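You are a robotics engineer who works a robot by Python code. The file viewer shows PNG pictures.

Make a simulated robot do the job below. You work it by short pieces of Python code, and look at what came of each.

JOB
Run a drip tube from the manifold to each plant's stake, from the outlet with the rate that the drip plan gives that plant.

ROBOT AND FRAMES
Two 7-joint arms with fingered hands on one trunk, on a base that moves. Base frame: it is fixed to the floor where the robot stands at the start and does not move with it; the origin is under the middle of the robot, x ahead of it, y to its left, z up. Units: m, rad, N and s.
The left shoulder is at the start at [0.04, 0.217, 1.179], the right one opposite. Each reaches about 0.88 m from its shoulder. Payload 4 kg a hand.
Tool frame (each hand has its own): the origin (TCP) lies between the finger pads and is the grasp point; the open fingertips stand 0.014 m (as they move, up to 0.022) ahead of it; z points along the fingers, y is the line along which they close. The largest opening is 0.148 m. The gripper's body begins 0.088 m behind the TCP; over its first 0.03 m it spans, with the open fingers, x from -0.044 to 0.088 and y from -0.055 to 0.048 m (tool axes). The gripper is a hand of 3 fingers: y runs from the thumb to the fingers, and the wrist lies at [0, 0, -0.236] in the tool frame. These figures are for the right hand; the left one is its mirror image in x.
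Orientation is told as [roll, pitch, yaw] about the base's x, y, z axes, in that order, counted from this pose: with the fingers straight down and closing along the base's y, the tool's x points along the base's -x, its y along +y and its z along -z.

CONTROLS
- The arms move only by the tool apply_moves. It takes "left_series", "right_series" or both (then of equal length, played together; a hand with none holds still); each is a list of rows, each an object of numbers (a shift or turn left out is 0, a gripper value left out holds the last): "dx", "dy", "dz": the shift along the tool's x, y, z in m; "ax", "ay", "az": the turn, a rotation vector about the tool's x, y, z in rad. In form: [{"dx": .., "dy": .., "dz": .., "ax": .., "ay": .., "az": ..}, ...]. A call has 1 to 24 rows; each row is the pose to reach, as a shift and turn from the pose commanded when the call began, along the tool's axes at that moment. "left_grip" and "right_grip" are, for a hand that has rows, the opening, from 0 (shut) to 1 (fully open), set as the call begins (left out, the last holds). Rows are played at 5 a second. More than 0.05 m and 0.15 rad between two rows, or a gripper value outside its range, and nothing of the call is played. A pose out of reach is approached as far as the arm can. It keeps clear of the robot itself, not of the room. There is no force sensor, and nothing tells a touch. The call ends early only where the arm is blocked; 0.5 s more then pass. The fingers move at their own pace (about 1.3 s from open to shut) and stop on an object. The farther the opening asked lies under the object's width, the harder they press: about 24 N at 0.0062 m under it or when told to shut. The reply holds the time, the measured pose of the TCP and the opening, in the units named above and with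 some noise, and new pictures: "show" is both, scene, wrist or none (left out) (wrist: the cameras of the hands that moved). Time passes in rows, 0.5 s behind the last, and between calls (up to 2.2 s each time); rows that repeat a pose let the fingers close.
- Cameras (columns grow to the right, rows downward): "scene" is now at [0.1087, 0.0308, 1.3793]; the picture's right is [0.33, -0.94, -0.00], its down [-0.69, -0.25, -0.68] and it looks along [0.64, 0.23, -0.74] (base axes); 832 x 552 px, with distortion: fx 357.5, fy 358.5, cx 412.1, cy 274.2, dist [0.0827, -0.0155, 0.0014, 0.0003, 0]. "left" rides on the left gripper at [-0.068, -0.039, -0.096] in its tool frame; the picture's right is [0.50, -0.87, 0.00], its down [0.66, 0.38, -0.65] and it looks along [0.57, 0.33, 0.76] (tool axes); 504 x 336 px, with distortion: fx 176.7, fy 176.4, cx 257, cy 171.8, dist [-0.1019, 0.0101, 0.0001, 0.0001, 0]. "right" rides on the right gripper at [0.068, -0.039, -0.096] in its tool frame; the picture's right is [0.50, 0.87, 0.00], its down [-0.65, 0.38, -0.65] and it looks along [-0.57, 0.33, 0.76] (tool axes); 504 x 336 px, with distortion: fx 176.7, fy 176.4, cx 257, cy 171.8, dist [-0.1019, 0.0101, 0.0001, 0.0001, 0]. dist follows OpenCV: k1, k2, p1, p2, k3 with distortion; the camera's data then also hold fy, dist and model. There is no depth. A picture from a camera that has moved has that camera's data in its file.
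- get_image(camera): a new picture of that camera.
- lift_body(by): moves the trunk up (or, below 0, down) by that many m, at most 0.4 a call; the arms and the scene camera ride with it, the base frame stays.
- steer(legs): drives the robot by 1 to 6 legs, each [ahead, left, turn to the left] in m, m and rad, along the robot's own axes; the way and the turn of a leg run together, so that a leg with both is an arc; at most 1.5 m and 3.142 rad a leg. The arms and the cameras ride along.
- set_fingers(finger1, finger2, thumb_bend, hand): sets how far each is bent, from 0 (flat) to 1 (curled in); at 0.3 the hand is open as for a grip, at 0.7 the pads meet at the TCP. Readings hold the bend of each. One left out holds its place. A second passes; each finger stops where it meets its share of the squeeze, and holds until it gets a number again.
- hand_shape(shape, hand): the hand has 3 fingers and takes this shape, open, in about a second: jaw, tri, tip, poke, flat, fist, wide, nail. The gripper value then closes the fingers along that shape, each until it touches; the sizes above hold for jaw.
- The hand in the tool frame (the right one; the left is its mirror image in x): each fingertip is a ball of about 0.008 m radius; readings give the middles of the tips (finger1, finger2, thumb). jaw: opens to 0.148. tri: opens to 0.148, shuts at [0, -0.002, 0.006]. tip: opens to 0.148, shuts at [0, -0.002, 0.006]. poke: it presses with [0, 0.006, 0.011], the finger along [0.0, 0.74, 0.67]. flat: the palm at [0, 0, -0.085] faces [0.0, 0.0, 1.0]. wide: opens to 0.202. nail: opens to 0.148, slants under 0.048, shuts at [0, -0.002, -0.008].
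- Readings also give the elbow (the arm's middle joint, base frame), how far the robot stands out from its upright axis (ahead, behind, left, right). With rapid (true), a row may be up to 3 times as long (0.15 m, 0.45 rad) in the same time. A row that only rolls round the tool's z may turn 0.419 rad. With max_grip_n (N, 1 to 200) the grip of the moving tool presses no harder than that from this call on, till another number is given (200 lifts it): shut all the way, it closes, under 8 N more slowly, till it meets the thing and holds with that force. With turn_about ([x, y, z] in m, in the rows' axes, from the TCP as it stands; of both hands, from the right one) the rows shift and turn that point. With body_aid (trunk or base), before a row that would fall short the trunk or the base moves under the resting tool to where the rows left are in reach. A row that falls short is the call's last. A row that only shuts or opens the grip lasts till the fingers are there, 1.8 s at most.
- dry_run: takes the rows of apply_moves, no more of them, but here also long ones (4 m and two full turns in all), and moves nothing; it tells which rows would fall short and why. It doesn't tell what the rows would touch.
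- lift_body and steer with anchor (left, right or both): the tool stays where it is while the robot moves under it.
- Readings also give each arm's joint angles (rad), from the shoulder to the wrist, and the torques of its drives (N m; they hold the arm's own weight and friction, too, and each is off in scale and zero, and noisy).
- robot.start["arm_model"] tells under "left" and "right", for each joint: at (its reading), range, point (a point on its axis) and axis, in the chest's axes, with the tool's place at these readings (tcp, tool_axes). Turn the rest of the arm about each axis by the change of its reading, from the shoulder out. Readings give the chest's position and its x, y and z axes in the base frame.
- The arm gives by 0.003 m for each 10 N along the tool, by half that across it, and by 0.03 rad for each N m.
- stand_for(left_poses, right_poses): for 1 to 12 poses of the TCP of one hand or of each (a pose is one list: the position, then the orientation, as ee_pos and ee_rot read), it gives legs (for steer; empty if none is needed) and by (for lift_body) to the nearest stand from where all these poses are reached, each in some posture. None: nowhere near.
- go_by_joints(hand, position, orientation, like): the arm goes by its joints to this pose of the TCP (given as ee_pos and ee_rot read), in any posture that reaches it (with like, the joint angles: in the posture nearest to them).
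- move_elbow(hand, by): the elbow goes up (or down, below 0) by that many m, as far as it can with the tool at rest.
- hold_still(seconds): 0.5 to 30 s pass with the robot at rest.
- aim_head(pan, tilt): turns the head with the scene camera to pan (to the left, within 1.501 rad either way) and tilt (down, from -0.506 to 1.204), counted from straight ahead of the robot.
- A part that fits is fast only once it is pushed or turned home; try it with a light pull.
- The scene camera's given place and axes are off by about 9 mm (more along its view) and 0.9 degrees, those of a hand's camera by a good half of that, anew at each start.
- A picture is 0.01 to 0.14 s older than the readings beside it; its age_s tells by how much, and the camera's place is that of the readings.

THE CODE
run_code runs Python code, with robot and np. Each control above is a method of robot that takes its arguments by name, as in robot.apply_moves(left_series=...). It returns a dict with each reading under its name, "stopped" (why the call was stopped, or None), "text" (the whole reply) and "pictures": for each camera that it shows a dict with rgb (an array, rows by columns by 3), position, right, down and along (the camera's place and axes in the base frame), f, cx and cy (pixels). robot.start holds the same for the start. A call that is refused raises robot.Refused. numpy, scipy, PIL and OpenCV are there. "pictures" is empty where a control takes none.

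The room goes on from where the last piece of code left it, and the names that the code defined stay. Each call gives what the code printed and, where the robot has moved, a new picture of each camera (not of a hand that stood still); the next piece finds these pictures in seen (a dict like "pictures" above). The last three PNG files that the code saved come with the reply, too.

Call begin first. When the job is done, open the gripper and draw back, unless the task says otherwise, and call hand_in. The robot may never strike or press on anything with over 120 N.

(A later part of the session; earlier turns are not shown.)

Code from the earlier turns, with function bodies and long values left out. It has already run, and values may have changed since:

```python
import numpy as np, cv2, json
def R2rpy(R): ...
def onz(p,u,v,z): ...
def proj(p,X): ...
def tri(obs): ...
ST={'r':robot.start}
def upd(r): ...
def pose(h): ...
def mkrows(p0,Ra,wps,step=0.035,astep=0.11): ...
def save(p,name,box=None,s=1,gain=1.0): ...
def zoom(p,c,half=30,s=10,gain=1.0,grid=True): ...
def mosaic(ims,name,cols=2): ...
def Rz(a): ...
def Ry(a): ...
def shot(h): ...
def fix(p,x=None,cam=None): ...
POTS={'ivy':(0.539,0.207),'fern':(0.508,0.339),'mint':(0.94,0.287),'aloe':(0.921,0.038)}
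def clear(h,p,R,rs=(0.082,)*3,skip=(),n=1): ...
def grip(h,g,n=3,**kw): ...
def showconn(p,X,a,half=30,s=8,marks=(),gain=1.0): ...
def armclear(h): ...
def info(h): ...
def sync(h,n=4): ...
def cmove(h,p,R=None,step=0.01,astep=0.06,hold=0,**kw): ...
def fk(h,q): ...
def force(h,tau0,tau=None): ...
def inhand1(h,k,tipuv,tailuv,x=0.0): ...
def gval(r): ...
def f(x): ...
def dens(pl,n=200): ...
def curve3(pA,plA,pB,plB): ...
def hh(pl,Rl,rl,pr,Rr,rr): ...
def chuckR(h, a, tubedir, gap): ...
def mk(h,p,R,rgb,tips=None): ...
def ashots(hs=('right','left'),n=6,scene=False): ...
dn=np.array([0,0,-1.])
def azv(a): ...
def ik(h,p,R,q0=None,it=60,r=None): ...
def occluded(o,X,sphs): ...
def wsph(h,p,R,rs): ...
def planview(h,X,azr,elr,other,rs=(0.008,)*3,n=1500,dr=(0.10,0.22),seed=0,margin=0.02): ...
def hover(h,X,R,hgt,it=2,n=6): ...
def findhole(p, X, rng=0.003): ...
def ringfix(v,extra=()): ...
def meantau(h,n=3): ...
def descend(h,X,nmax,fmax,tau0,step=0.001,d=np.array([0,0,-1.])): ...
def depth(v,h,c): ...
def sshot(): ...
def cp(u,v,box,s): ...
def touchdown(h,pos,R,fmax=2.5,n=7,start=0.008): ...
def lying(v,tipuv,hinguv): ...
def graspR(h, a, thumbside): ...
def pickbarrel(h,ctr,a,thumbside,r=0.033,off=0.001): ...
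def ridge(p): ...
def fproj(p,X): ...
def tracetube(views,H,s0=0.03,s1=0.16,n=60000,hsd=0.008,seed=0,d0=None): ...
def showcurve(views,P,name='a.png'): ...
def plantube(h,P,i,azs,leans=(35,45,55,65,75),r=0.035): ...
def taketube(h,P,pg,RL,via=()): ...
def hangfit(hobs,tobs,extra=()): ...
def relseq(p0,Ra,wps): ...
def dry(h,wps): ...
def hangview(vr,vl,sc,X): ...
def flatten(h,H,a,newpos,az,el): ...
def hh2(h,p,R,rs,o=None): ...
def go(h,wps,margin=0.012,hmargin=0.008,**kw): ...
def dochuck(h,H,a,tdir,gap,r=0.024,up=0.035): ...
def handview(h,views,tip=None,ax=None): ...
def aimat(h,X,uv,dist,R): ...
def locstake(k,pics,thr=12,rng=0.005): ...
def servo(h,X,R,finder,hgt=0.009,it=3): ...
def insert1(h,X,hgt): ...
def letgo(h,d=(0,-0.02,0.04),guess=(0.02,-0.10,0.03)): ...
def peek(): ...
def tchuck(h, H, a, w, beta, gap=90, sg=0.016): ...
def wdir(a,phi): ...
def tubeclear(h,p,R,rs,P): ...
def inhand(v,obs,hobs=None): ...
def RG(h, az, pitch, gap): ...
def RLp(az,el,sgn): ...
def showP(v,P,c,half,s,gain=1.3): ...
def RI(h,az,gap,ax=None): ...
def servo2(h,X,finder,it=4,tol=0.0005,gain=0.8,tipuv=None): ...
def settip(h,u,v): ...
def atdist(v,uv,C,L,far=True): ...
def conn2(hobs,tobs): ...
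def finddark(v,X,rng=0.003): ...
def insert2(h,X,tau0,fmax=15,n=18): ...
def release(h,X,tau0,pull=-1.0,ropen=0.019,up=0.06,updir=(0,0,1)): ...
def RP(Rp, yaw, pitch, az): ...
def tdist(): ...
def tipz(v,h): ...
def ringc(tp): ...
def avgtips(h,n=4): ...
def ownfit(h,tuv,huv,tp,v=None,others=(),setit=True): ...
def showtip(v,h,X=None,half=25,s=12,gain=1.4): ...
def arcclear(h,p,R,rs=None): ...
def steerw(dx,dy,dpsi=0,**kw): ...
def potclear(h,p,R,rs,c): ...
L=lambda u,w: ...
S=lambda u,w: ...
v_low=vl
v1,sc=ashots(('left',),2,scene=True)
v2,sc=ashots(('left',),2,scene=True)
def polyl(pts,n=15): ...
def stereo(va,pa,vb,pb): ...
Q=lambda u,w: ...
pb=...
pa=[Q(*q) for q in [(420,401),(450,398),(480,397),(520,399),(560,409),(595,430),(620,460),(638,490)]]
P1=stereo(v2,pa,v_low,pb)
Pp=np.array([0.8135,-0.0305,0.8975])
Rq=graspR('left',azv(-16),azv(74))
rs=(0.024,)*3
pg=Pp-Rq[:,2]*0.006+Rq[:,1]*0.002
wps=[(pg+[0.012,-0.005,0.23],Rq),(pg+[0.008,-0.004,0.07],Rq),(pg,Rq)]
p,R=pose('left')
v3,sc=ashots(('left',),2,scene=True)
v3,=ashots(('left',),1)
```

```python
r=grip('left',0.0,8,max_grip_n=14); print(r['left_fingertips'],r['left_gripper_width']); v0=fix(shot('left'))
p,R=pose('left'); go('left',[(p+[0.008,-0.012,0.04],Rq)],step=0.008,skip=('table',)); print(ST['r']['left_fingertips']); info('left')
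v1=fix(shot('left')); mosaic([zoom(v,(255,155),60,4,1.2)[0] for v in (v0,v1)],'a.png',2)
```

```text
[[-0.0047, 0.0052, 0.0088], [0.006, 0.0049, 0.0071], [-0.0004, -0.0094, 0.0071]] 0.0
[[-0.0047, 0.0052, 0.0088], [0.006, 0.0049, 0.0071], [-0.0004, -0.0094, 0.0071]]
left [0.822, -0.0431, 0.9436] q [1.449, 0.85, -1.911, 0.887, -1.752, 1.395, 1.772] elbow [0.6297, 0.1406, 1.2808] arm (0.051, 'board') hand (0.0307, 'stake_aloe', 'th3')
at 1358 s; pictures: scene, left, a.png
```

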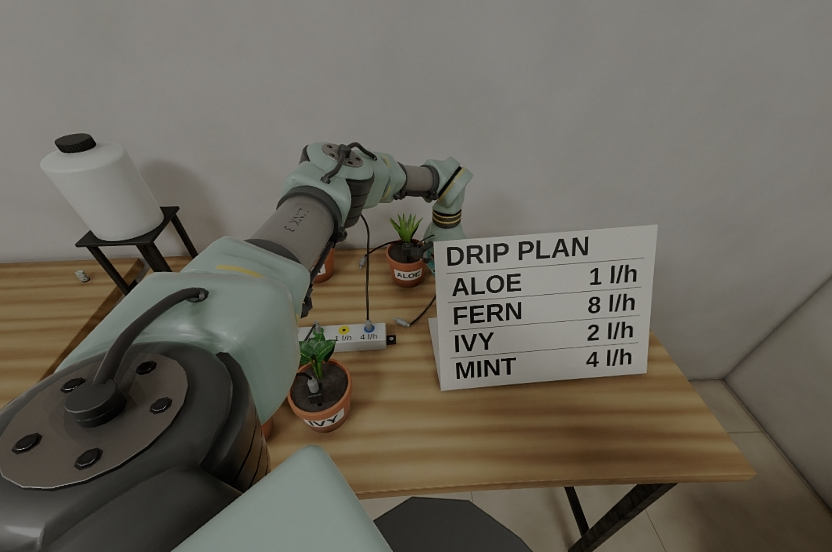

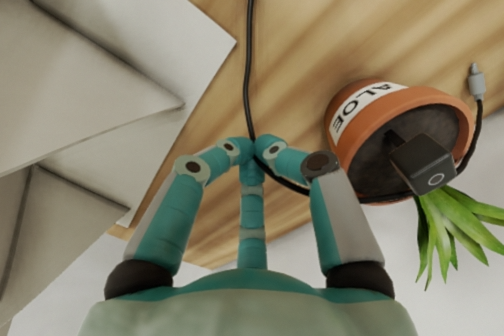

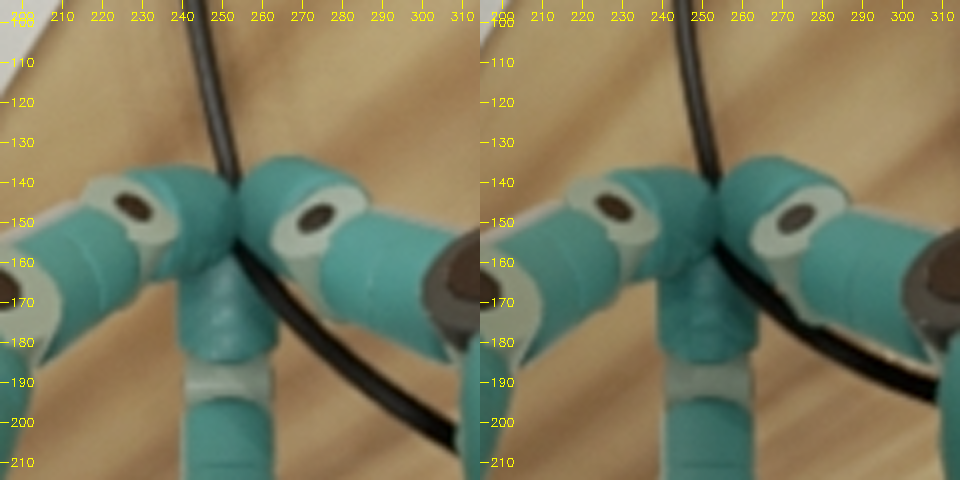

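```python
def PQ(pitch,yaw=0,az=-25): return RP(Rq,yaw,pitch,az)
go('left',[(np.array([0.85,-0.06,1.0]),PQ(6)),(np.array([0.885,-0.055,1.07]),PQ(16))],step=0.01,astep=0.05); info('left'); print(ST['r']['left_fingertips'])
sc=sshot(); save(sc,'s1.png',(330,170,490,340),5,1.5)
go('left',[(np.array([0.895,0.0,1.16]),PQ(25))],step=0.01,astep=0.05); info('left'); print(ST['r']['left_fingertips'])
sc=sshot(); save(sc,'s2.png',(330,170,490,340),5,1.5)
```

```text
left [0.8846, -0.0552, 1.0713] q [1.731, 0.942, -1.977, 1.03, -1.862, 1.34, 1.871] elbow [0.6307, 0.177, 1.3472] arm (0.1478, 'board') hand (0.0622, 'board', 'cam')
[[-0.0047, 0.0052, 0.0088], [0.006, 0.0049, 0.0071], [-0.0004, -0.0094, 0.0071]]
left [0.8961, 0.001, 1.1602] q [1.957, 1.152, -1.983, 1.276, -2.032, 1.401, 1.894] elbow [0.6164, 0.2575, 1.3723] arm (0.173, 'wall') hand (0.1082, 'plant_aloe', 'th9')
[[-0.0047, 0.0052, 0.0088], [0.006, 0.0049, 0.0071], [-0.0004, -0.0094, 0.0071]]
at 1365 s; pictures: scene, left, s1.png, s2.png
```

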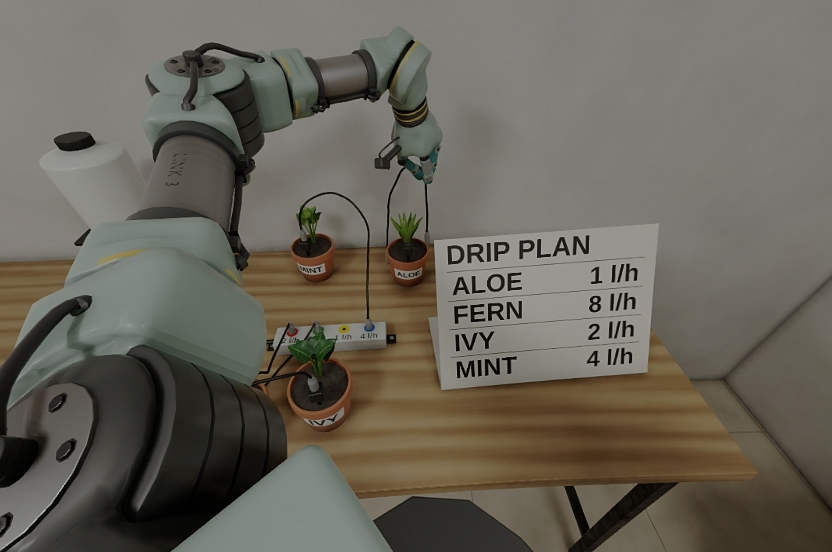

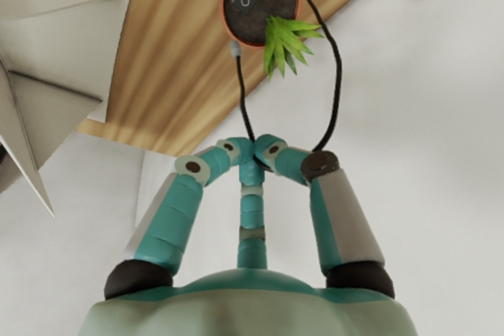

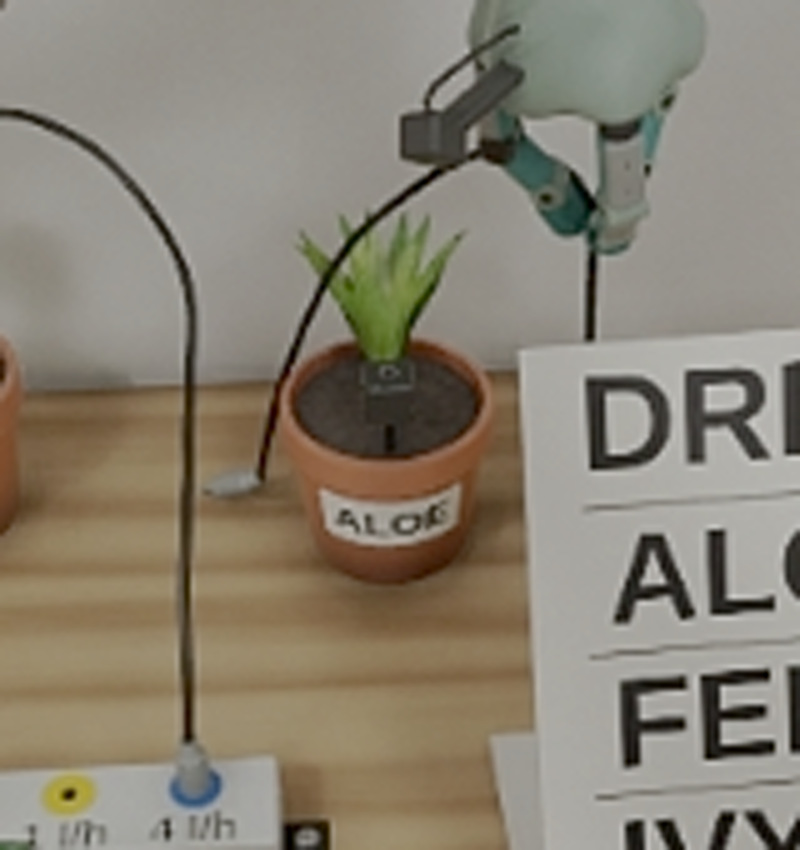

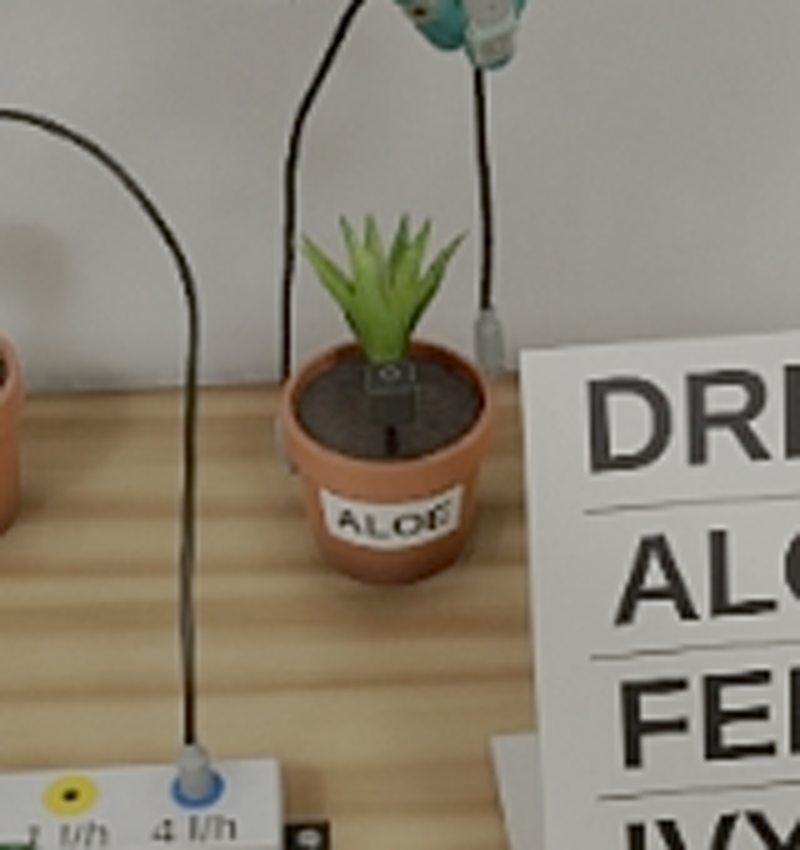

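```python
go('left',[(np.array([0.897,0.012,1.26]),PQ(32)),(np.array([0.885,0.015,1.38]),PQ(42,0,-30))],step=0.01,astep=0.05); info('left'); print(ST['r']['left_fingertips'])
sc=sshot(); save(sc,'s1.png',(330,60,490,340),3,1.5)
go('left',[(np.array([0.84,0.04,1.48]),PQ(55,0,-35))],step=0.01,astep=0.05); info('left'); print(ST['r']['left_fingertips'])
```

```text
left [0.8832, 0.0142, 1.3794] q [2.347, 1.197, -1.881, 1.381, -2.224, 1.649, 1.796] elbow [0.5939, 0.2957, 1.4293] arm (0.2334, 'wall') hand (0.1413, 'wall', 'f29')
[[-0.004, 0.0051, 0.008], [0.0064, 0.0054, 0.0066], [-0.0004, -0.0094, 0.0071]]
left [0.8399, 0.0389, 1.4798] q [2.552, 1.281, -1.806, 1.55, -2.292, 1.716, 1.834] elbow [0.5767, 0.3356, 1.4278] arm (0.2897, 'tank') hand (0.1844, 'wall', 'th9')
[[-0.004, 0.0051, 0.008], [0.0064, 0.0054, 0.0066], [-0.0004, -0.0094, 0.0071]]
at 1376 s; pictures: scene, left, s1.png
```

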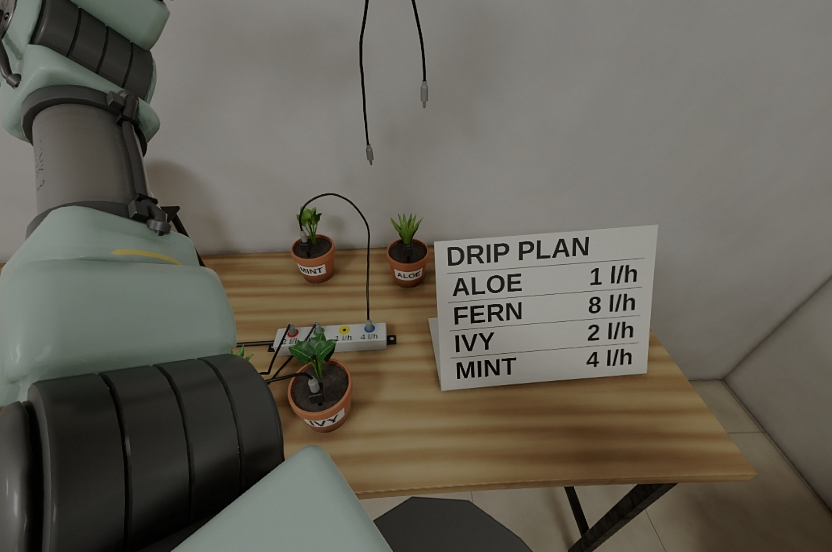

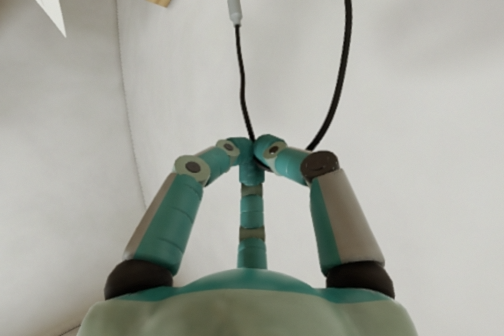

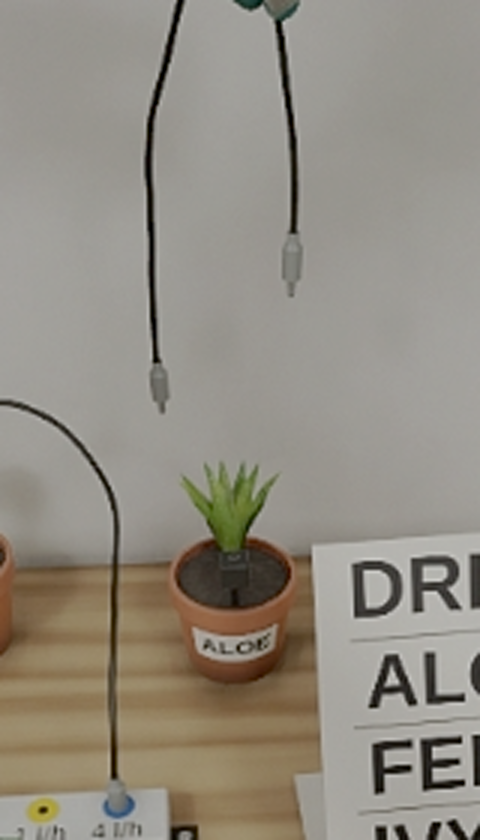

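```python
go('left',[(np.array([0.74,0.12,1.50]),PQ(60,-50,-45)),(np.array([0.66,0.20,1.50]),PQ(65,-105,-50))],step=0.012,astep=0.06); info('left'); print(ST['r']['left_fingertips'])
steerw(0,0,0.866,anchor='left'); info('left'); info('right')
steerw(0.008,0.33,anchor='left'); info('left'); info('right'); print(ST['r']['left_fingertips'])
r=upd(robot.aim_head(pan=0.0,tilt=0.7))
```

```text
left [0.6617, 0.2017, 1.5] q [2.8, 1.637, -1.312, 1.913, -2.391, 2.445, -0.321] elbow [0.5404, 0.4153, 1.324] arm (0.221, 'plant_fern') hand (0.3453, 'wall', 'cam')
[[-0.0023, 0.0054, 0.0076], [0.0069, 0.0053, 0.0069], [-0.0001, -0.0081, 0.0063]]
None [0.0773, 0.0614, 0.001]
left [0.6587, 0.2044, 1.5002] q [2.173, 0.836, -1.552, 1.581, -1.386, 1.031, 0.033] elbow [0.3345, 0.5334, 1.4701] arm (0.3976, 'tank') hand (0.349, 'wall', 'cam')
right [0.4937, -0.2315, 1.37] q [2.665, 0.848, -2.07, 1.983, -1.845, 2.021, -1.283] elbow [0.2504, -0.4059, 1.5436] arm (0.5014, 'board') hand (0.246, 'column', 'f23')
None [0.0779, 0.4008, 0.006]
left [0.6582, 0.2029, 1.4997] q [2.232, 0.103, -1.628, 1.344, -1.724, 0.826, 0.754] elbow [0.413, 0.6221, 1.5415] arm (0.3914, 'tank') hand (0.3495, 'wall', 'cam')
right [0.501, 0.0971, 1.3709] q [2.667, 0.846, -2.07, 1.983, -1.843, 2.023, -1.283] elbow [0.2557, -0.0748, 1.5459] arm (0.5065, 'plant_ivy') hand (0.2552, 'column', 'f23')
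[[-0.0005, 0.0066, 0.0076], [0.0069, 0.0053, 0.0069], [-0.0001, -0.0081, 0.0063]]
at 1400 s; pictures: scene, right, left
```

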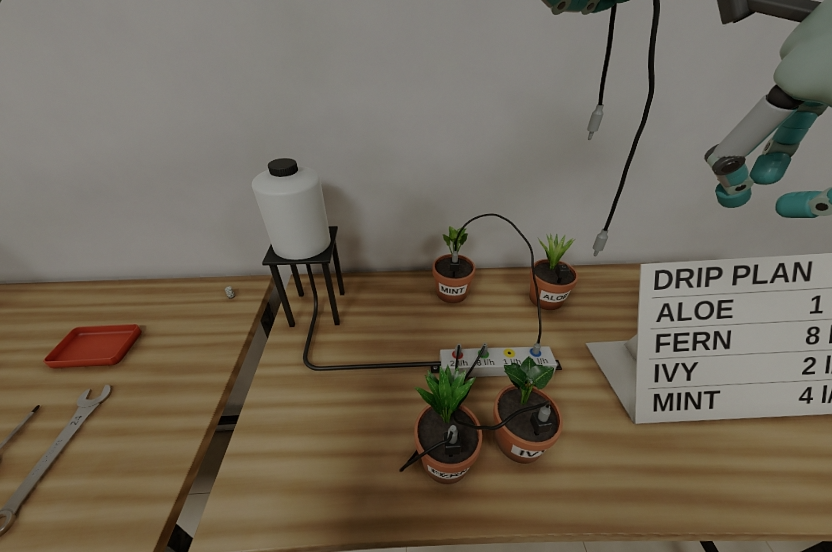

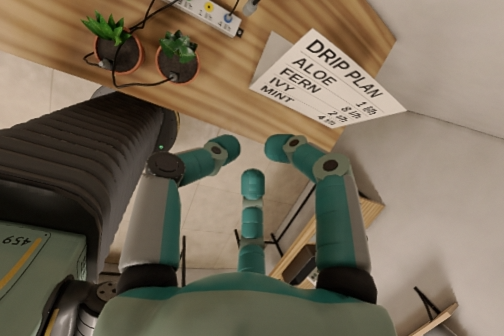

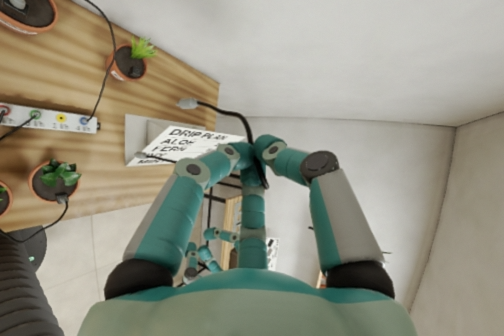

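```python
vr,vl,sc=ashots(n=1,scene=True)
Hg,e=tri([(sc,604.5,231),(vr,252,2)]); print(Hg,e,onz(sc,604.5,231,1.23))
H1,e=tri([(sc,600,106),(vl,196,102)]); print('D1',H1,e)
```

```text
[0.6379 0.1277 1.2394] [array([-0.4, -0.2]), array([0.2, 0.5])] [0.6519 0.1185 1.23  ]
D1 [0.7242 0.146  1.3744] [array([-1.4,  0.9]), array([1.2, 0.5])]
at 1401 s; pictures: scene
```

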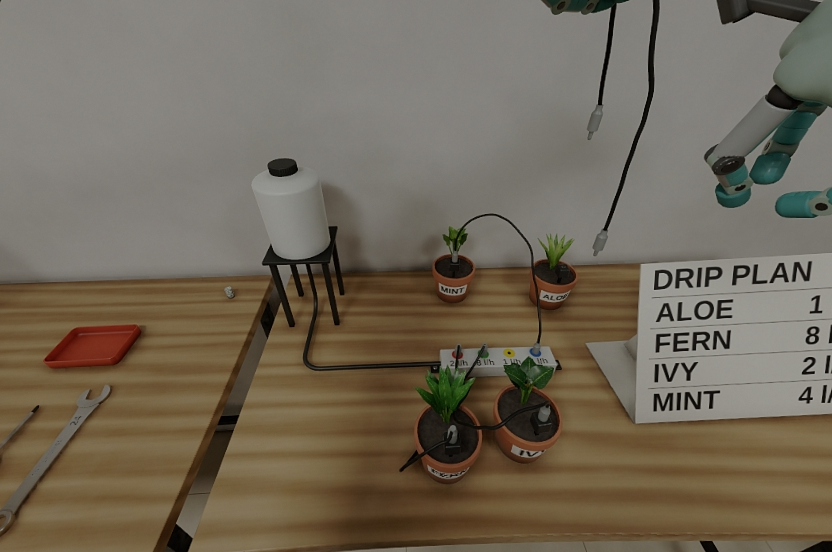

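```python
wv=azv(-140); pC,RC=tchuck('right',Hg,dn,wv,26,210,0.017)
grip('right',gval(0.03),1,max_grip_n=200)
go('right',[(pC+wv*0.09+[0,0,0.04],RC),(pC+wv*0.05,RC),(pC+wv*0.018,RC)],step=0.025,astep=0.13); info('right')
vr,sc=ashots(('right',),2,scene=True); print(ST['r']['left_fingertips'])
mosaic([showconn(v,Hg+dn*0.031,dn,30,9,gain=1.3) for v in (vr,sc)],'a.png',2)
```

```text
right [0.6227, 0.1163, 1.2296] q [2.063, 1.021, -1.848, 1.798, -1.731, 1.424, 0.7] elbow [0.3153, -0.1151, 1.4119] arm (0.3116, 'board') hand (0.1649, 'board', 'th9')
[[-0.0009, 0.0058, 0.006], [0.0069, 0.0053, 0.0069], [-0.0001, -0.0081, 0.0063]]
at 1408 s; pictures: scene, right, a.png
```

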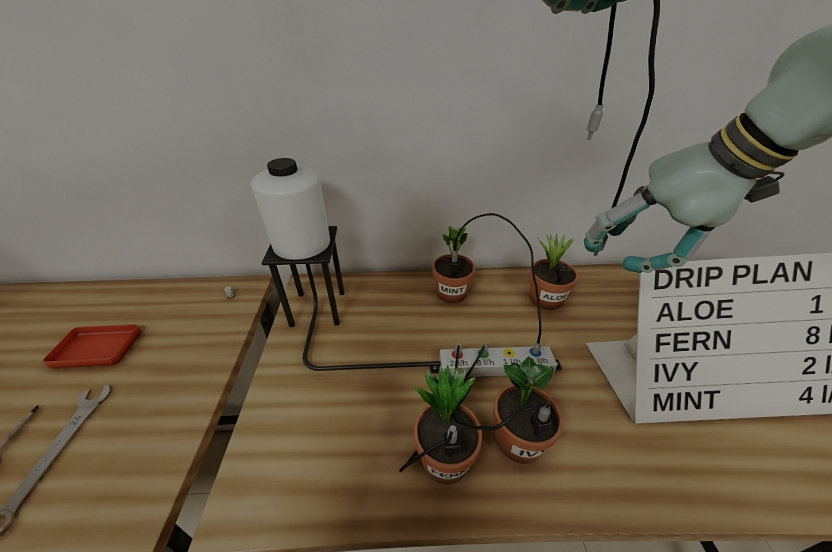

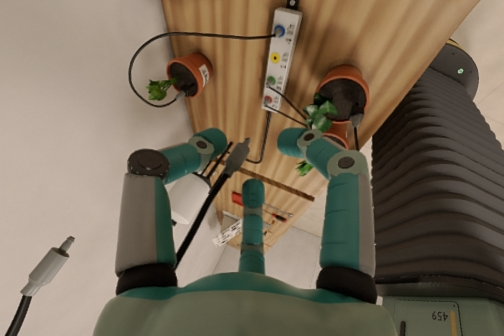

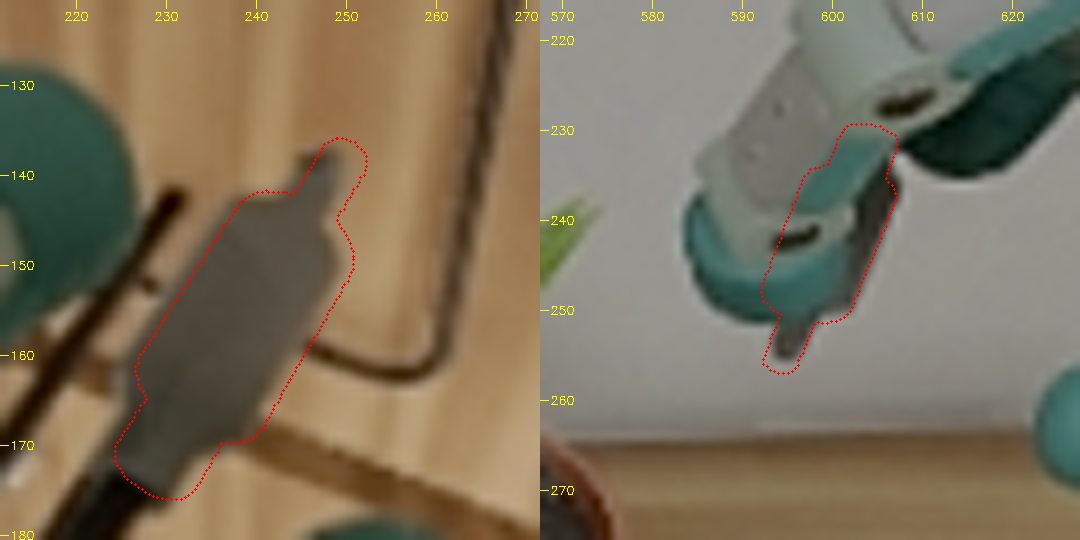

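```python
T,e=tri([(vr,247.6,138.0),(sc,594.7,255.2)]); H=T+[0,0,0.044]; print(H,(H-Hg)*1000,e)
pC,RC=tchuck('right',H,dn,wv,24,210,0.0165)
go('right',[(pC,RC)],step=0.01); p,R=sync('right',2); cmove('right',pC,RC); print((pC-p)*1000)
v0=fix(shot('right'))
r=grip('right',0.0,6); print(r['right_gripper_width'],r['right_fingertips'],r['left_fingertips'])
v1,=ashots(('right',),1)
mosaic([showconn(v0,H+dn*0.031,dn,25,12,gain=1.3),showtip(v1,'right')],'a.png',2)
```

```text
[0.6391 0.1271 1.2413] [ 1.2253 -0.6382  1.9255] [array([ 0.7, -0.3]), array([-0.2, -0.5])]
[1.1288 0.5963 1.1823]
0.0098 [[0.0099, 0.0056, 0.0054], [-0.0123, 0.0071, 0.0052], [-0.0001, -0.008, 0.0051]] [[-0.0009, 0.0058, 0.006], [0.0069, 0.0053, 0.0069], [-0.0001, -0.0081, 0.0063]]
at 1415 s; pictures: scene, right, a.png
```

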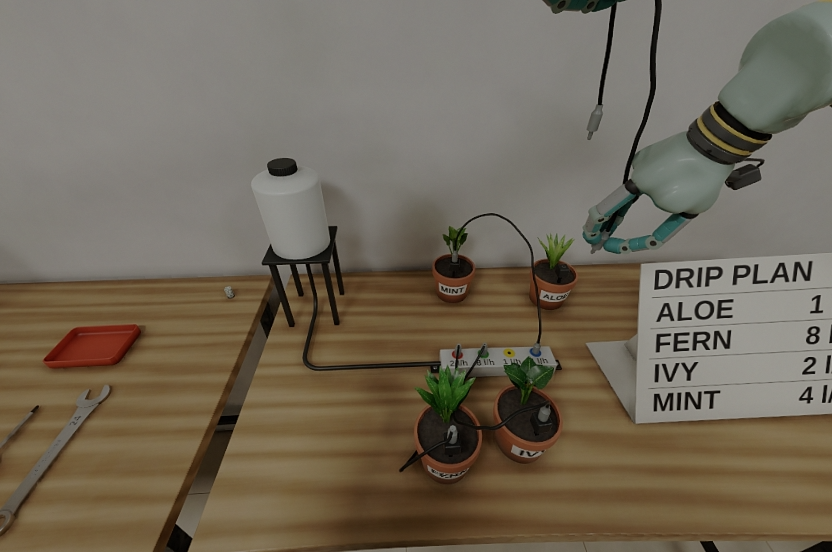

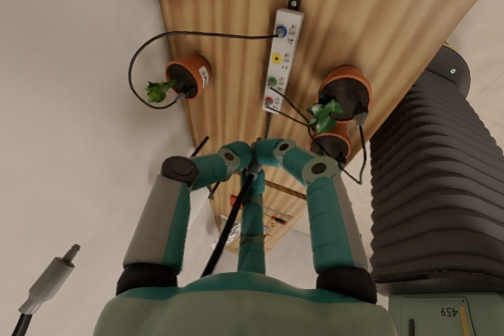

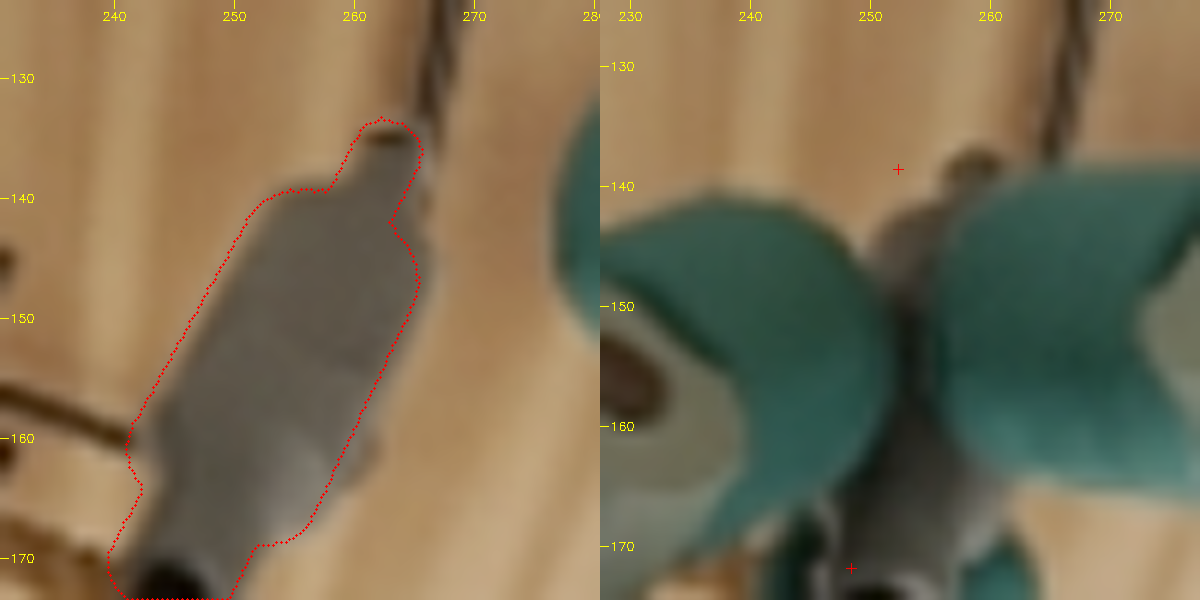

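```python
print(pose('left')[1].round(2))
go('left',[(np.array([0.62,0.30,1.43]),RLp(-60,22,1)),(np.array([0.60,0.35,1.35]),RLp(-65,20,1))],step=0.02,astep=0.1); print(tdist(),ST['r']['left_fingertips'])
go('right',[(np.array([0.62,0.18,1.35]),RG('right',100,-5,210))],step=0.02,astep=0.1); print(tdist())
go('left',[(np.array([0.56,0.42,1.29]),RLp(-75,15,1))],step=0.02,astep=0.1); print(tdist())
go('right',[(np.array([0.63,0.28,1.45]),RG('right',160,25,210)),(np.array([0.63,0.39,1.52]),RG('right',188,50,210))],step=0.02,astep=0.1); print(tdist(),ST['r']['left_fingertips']); info('right')
```

```text
[[-0.63 -0.51  0.59]
 [-0.72  0.1  -0.69]
 [ 0.29 -0.86 -0.42]]
0.255 [[-0.0011, 0.0065, 0.007], [0.0069, 0.0053, 0.0069], [-0.0001, -0.0081, 0.0063]]
0.172
POSE ERR left [-0.0022  0.0033  0.0007] 0.003232403962672944
0.258
0.243 [[-0.0011, 0.0058, 0.0069], [0.0069, 0.0053, 0.0069], [-0.0001, -0.0081, 0.0063]]
right [0.6308, 0.3908, 1.5204] q [2.52, 0.265, -1.761, 1.51, -1.902, 1.555, -1.414] elbow [0.3395, 0.1147, 1.6112] arm (0.4888, 'tank') hand (0.3121, 'tank', 'th9')
at 1430 s; pictures: scene, right, left
```

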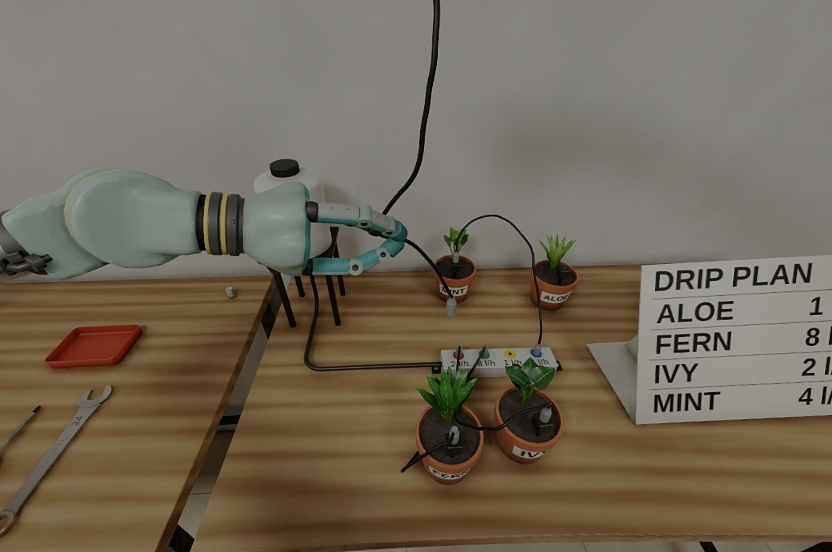

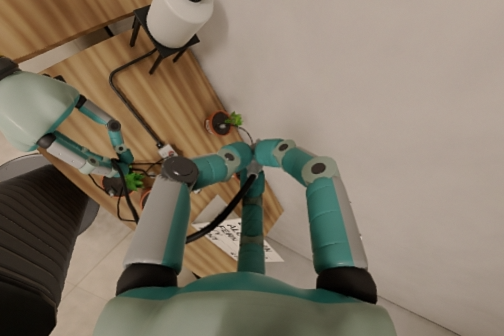

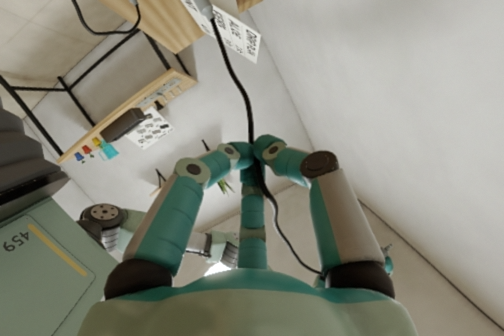

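```python
grip('left',gval(0.045),5,max_grip_n=200); p,R=pose('left')
go('left',[(p-R[:,2]*0.12,R)],step=0.012)
pr,Rr=pose('right'); go('right',[(pr+[0.02,0.03,0.08],RG('right',190,55,210))],step=0.008)
upd(robot.hold_still(seconds=3)); vl,sc=ashots(('left',),1,scene=True)
```

```text
at 1442 s; pictures: scene, right, left
```

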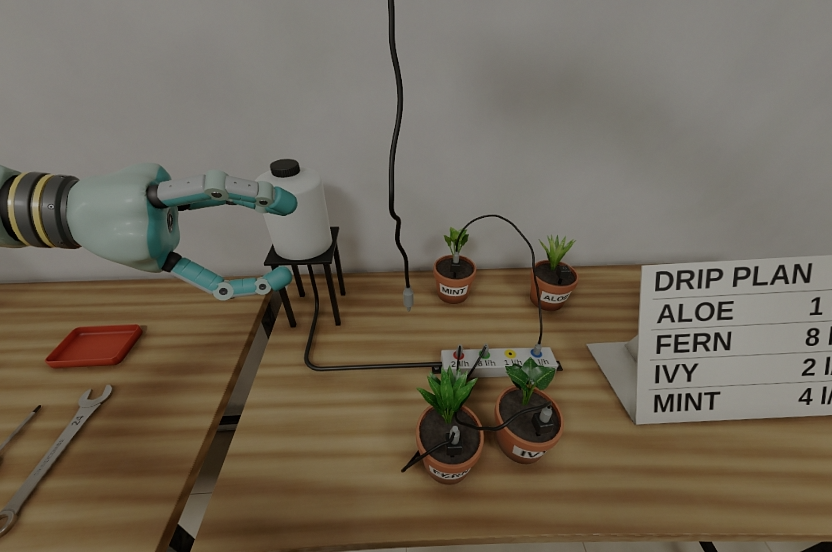

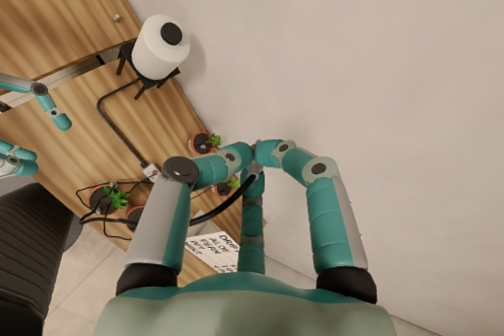

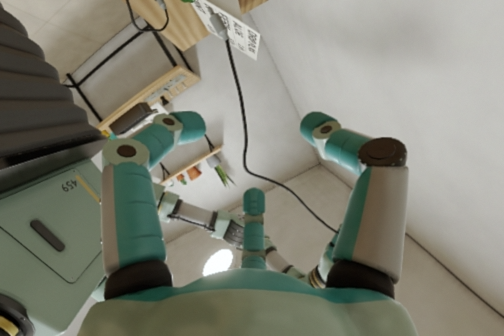

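```python
Hg,e=tri([(sc,408,288),(vl,225,38)]); print(Hg,e)
wl=azv(130); pC,RC=tchuck('left',Hg,dn,wl,26,210,0.017)
grip('left',gval(0.03),1)
go('left',[(pC+wl*0.11+[0,0,0.03],RC),(pC+wl*0.05,RC),(pC+wl*0.018,RC)],step=0.025,astep=0.12); info('left')
vl,sc=ashots(('left',),2,scene=True)
mosaic([showconn(v,Hg+dn*0.031,dn,30,9,gain=1.3) for v in (vl,sc)],'a.png',2)
```

```text
[0.5657 0.4018 1.2034] [array([-0.1,  0.3]), array([0.3, 0.1])]
left [0.5532, 0.4172, 1.1933] q [1.883, 0.529, -1.655, 2.065, -1.979, 1.363, 1.368] elbow [0.4343, 0.7727, 1.4171] arm (0.2916, 'tank') hand (0.1373, 'plant_fern', 'f19')
at 1448 s; pictures: scene, left, a.png
```

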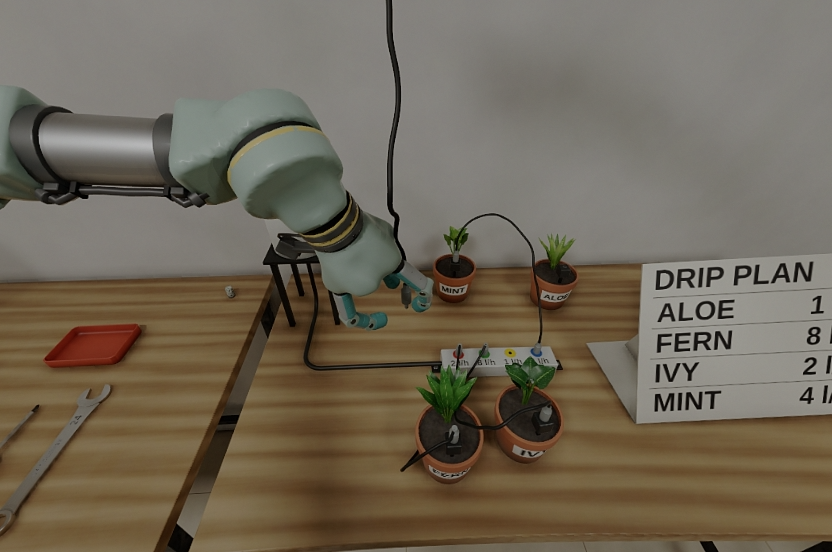

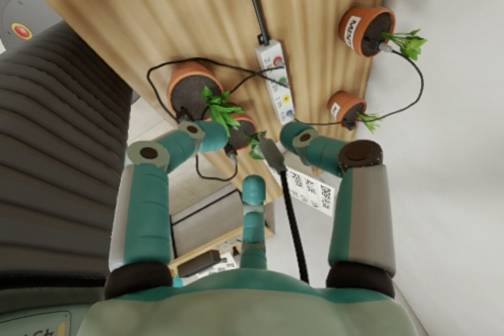

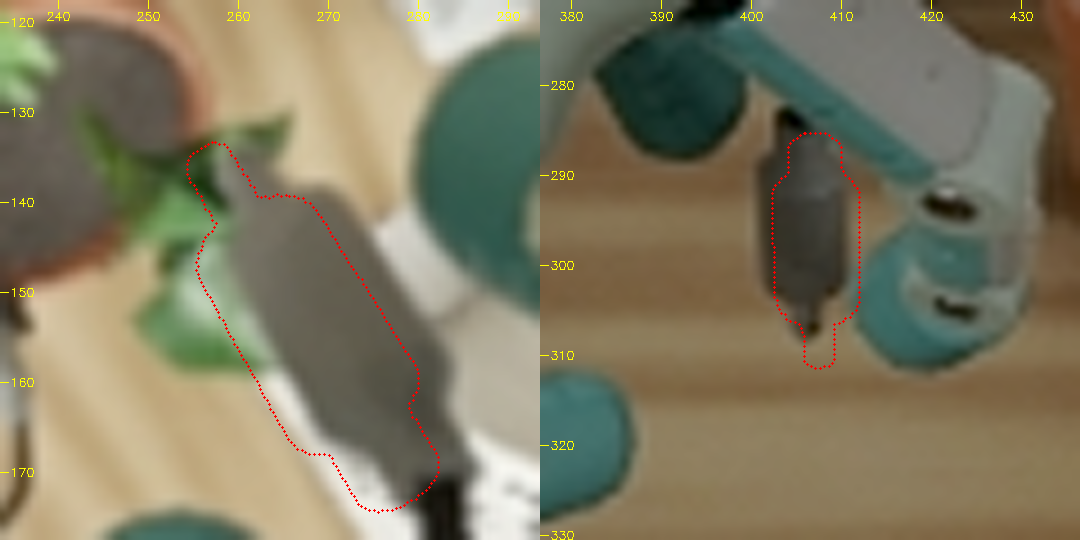

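```python
H,a=conn2([(vl,282,170.6),(sc,404.6,284.5)],[(vl,259.2,134.6),(sc,406,308)])
pC,RC=tchuck('left',H,dn,wl,26,210,0.0165)
go('left',[(pC,RC)],step=0.01); p,R=sync('left',2); cmove('left',pC,RC); print((pC-p)*1000)
v0,sc=ashots(('left',),2,scene=True)
mosaic([showconn(v,H+dn*0.031,dn,30,9,gain=1.3) for v in (v0,sc)],'a.png',2)
```

```text
H [0.5681 0.4048 1.2057] [[-0.4, -0.1], [0.1, -0.2]] T [0.5678 0.4038 1.1624] [[-0.1, -0.0], [0.0, -0.0]] len 0.0433 a [-0.0066 -0.0221 -0.9997]
[-0.3985 -2.0559  0.1133]
at 1452 s; pictures: scene, left, a.png
```

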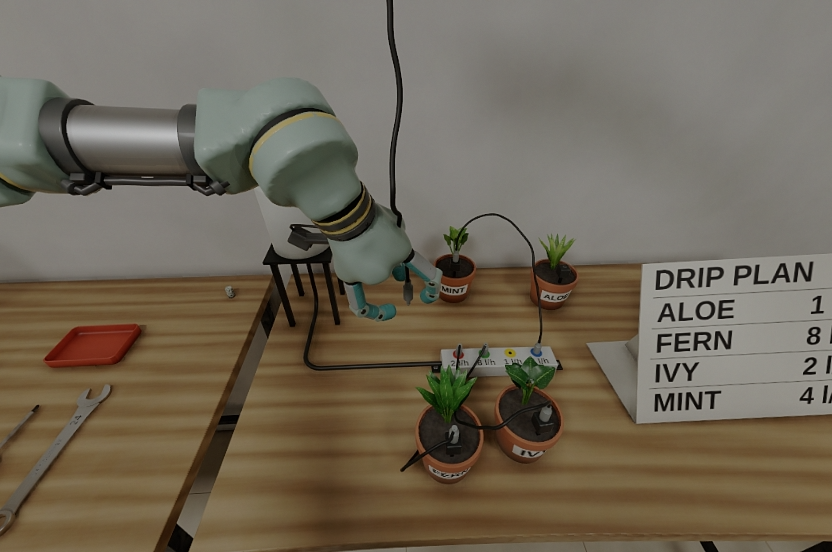

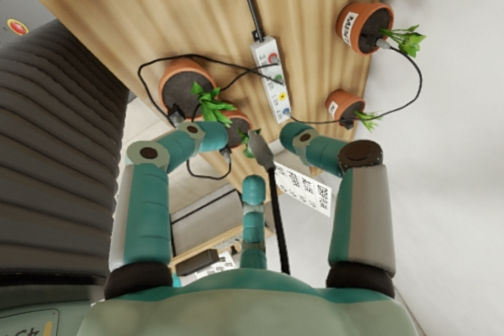

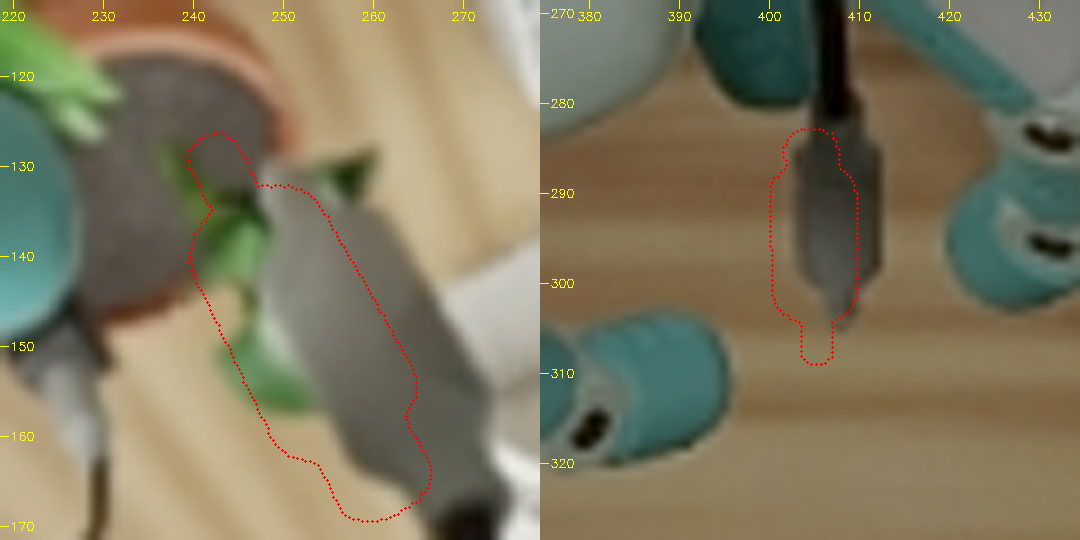

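```python
H2,a=conn2([(v0,270.2,169.5),(sc,407.6,281.5)],[(v0,249.2,130.3),(sc,408,305)]); print((H2-H)*1000)
pC,RC=tchuck('left',H+[0,0,0.001],dn,wl,32,210,0.0165)
cmove('left',pC,RC); upd(robot.hold_still(seconds=1.5))
v0,sc=ashots(('left',),2,scene=True)
mosaic([showconn(v,H+dn*0.030,dn,30,9,gain=1.3) for v in (v0,sc)],'a.png',2)
```

```text
H [0.572  0.4006 1.208 ] [[-0.9, -0.4], [0.2, -0.5]] T [0.5727 0.4009 1.1638] [[-0.3, -0.2], [0.1, -0.2]] len 0.0443 a [ 0.0146  0.0061 -0.9999]
[ 3.9303 -4.2275  2.3257]
at 1456 s; pictures: scene, left, a.png
```

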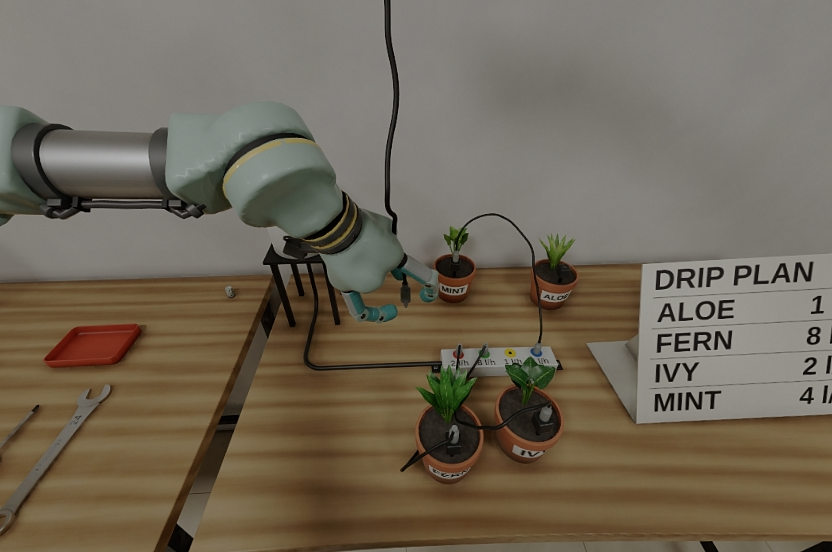

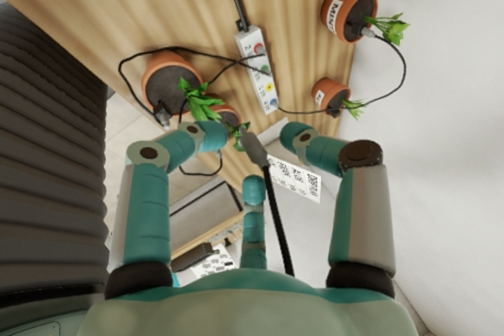

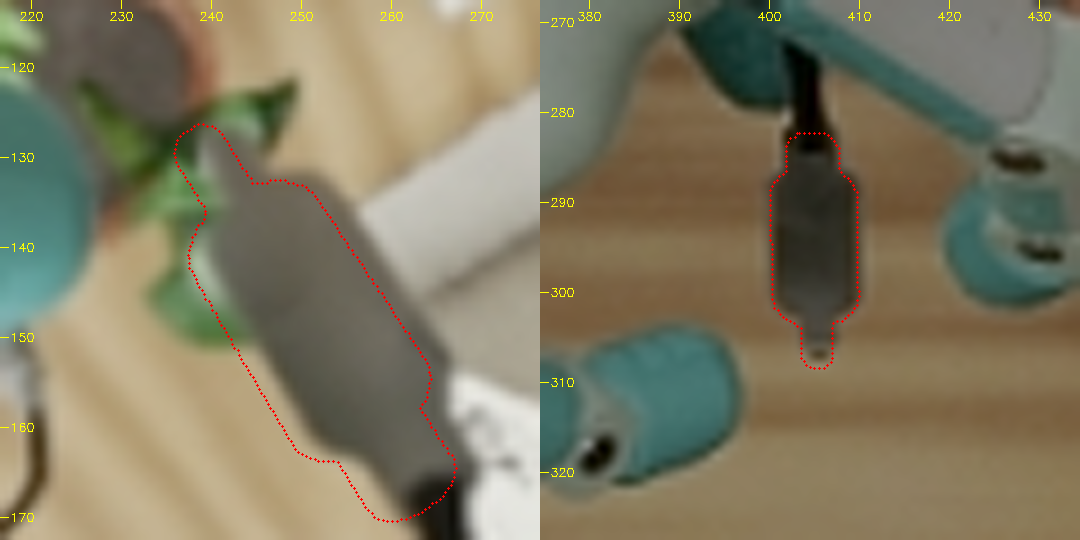

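```python
r=grip('left',0.0,6,max_grip_n=200); print(r['left_gripper_width'],r['left_fingertips'])
go('right',[(np.array([0.61,0.28,1.42]),RG('right',170,25,210)),(np.array([0.58,0.23,1.35]),RG('right',110,0,210))],step=0.02,astep=0.1)
go('left',[(np.array([0.53,0.46,1.30]),RG('left',-70,-35,210))],step=0.02,astep=0.1)
go('right',[(np.array([0.53,0.28,1.31]),RG('right',70,-35,210))],step=0.02,astep=0.1); info('left');info('right')
vr,vl,sc=ashots(n=3,scene=True); TR=avgtips('right',2);TL=avgtips('left',2)
mosaic([zoom(vr,(253,155),25,10,1.3)[0],zoom(sc,proj(sc,tipz(vr,'right')),25,10,1.4)[0],zoom(vl,(253,152),25,10,1.1)[0],zoom(sc,proj(sc,tipz(vl,'left')),25,10,1.4)[0]],'a.png',2)
```

```text
0.0101 [[-0.0108, 0.0069, 0.0051], [0.0074, 0.0053, 0.0048], [-0.0006, -0.0118, 0.0044]]
left [0.5288, 0.4593, 1.2996] q [1.96, 0.756, -1.477, 2.028, -1.607, 1.365, 0.773] elbow [0.3872, 0.8426, 1.4303] arm (0.3186, 'tank') hand (0.216, 'column', 'f13')
right [0.5286, 0.281, 1.3115] q [2.093, 0.888, -1.623, 2.014, -1.454, 1.332, 0.607] elbow [0.3447, -0.0837, 1.4457] arm (0.4096, 'plant_ivy') hand (0.2196, 'column', 'f13')
at 1473 s; pictures: scene, right, left, a.png
```

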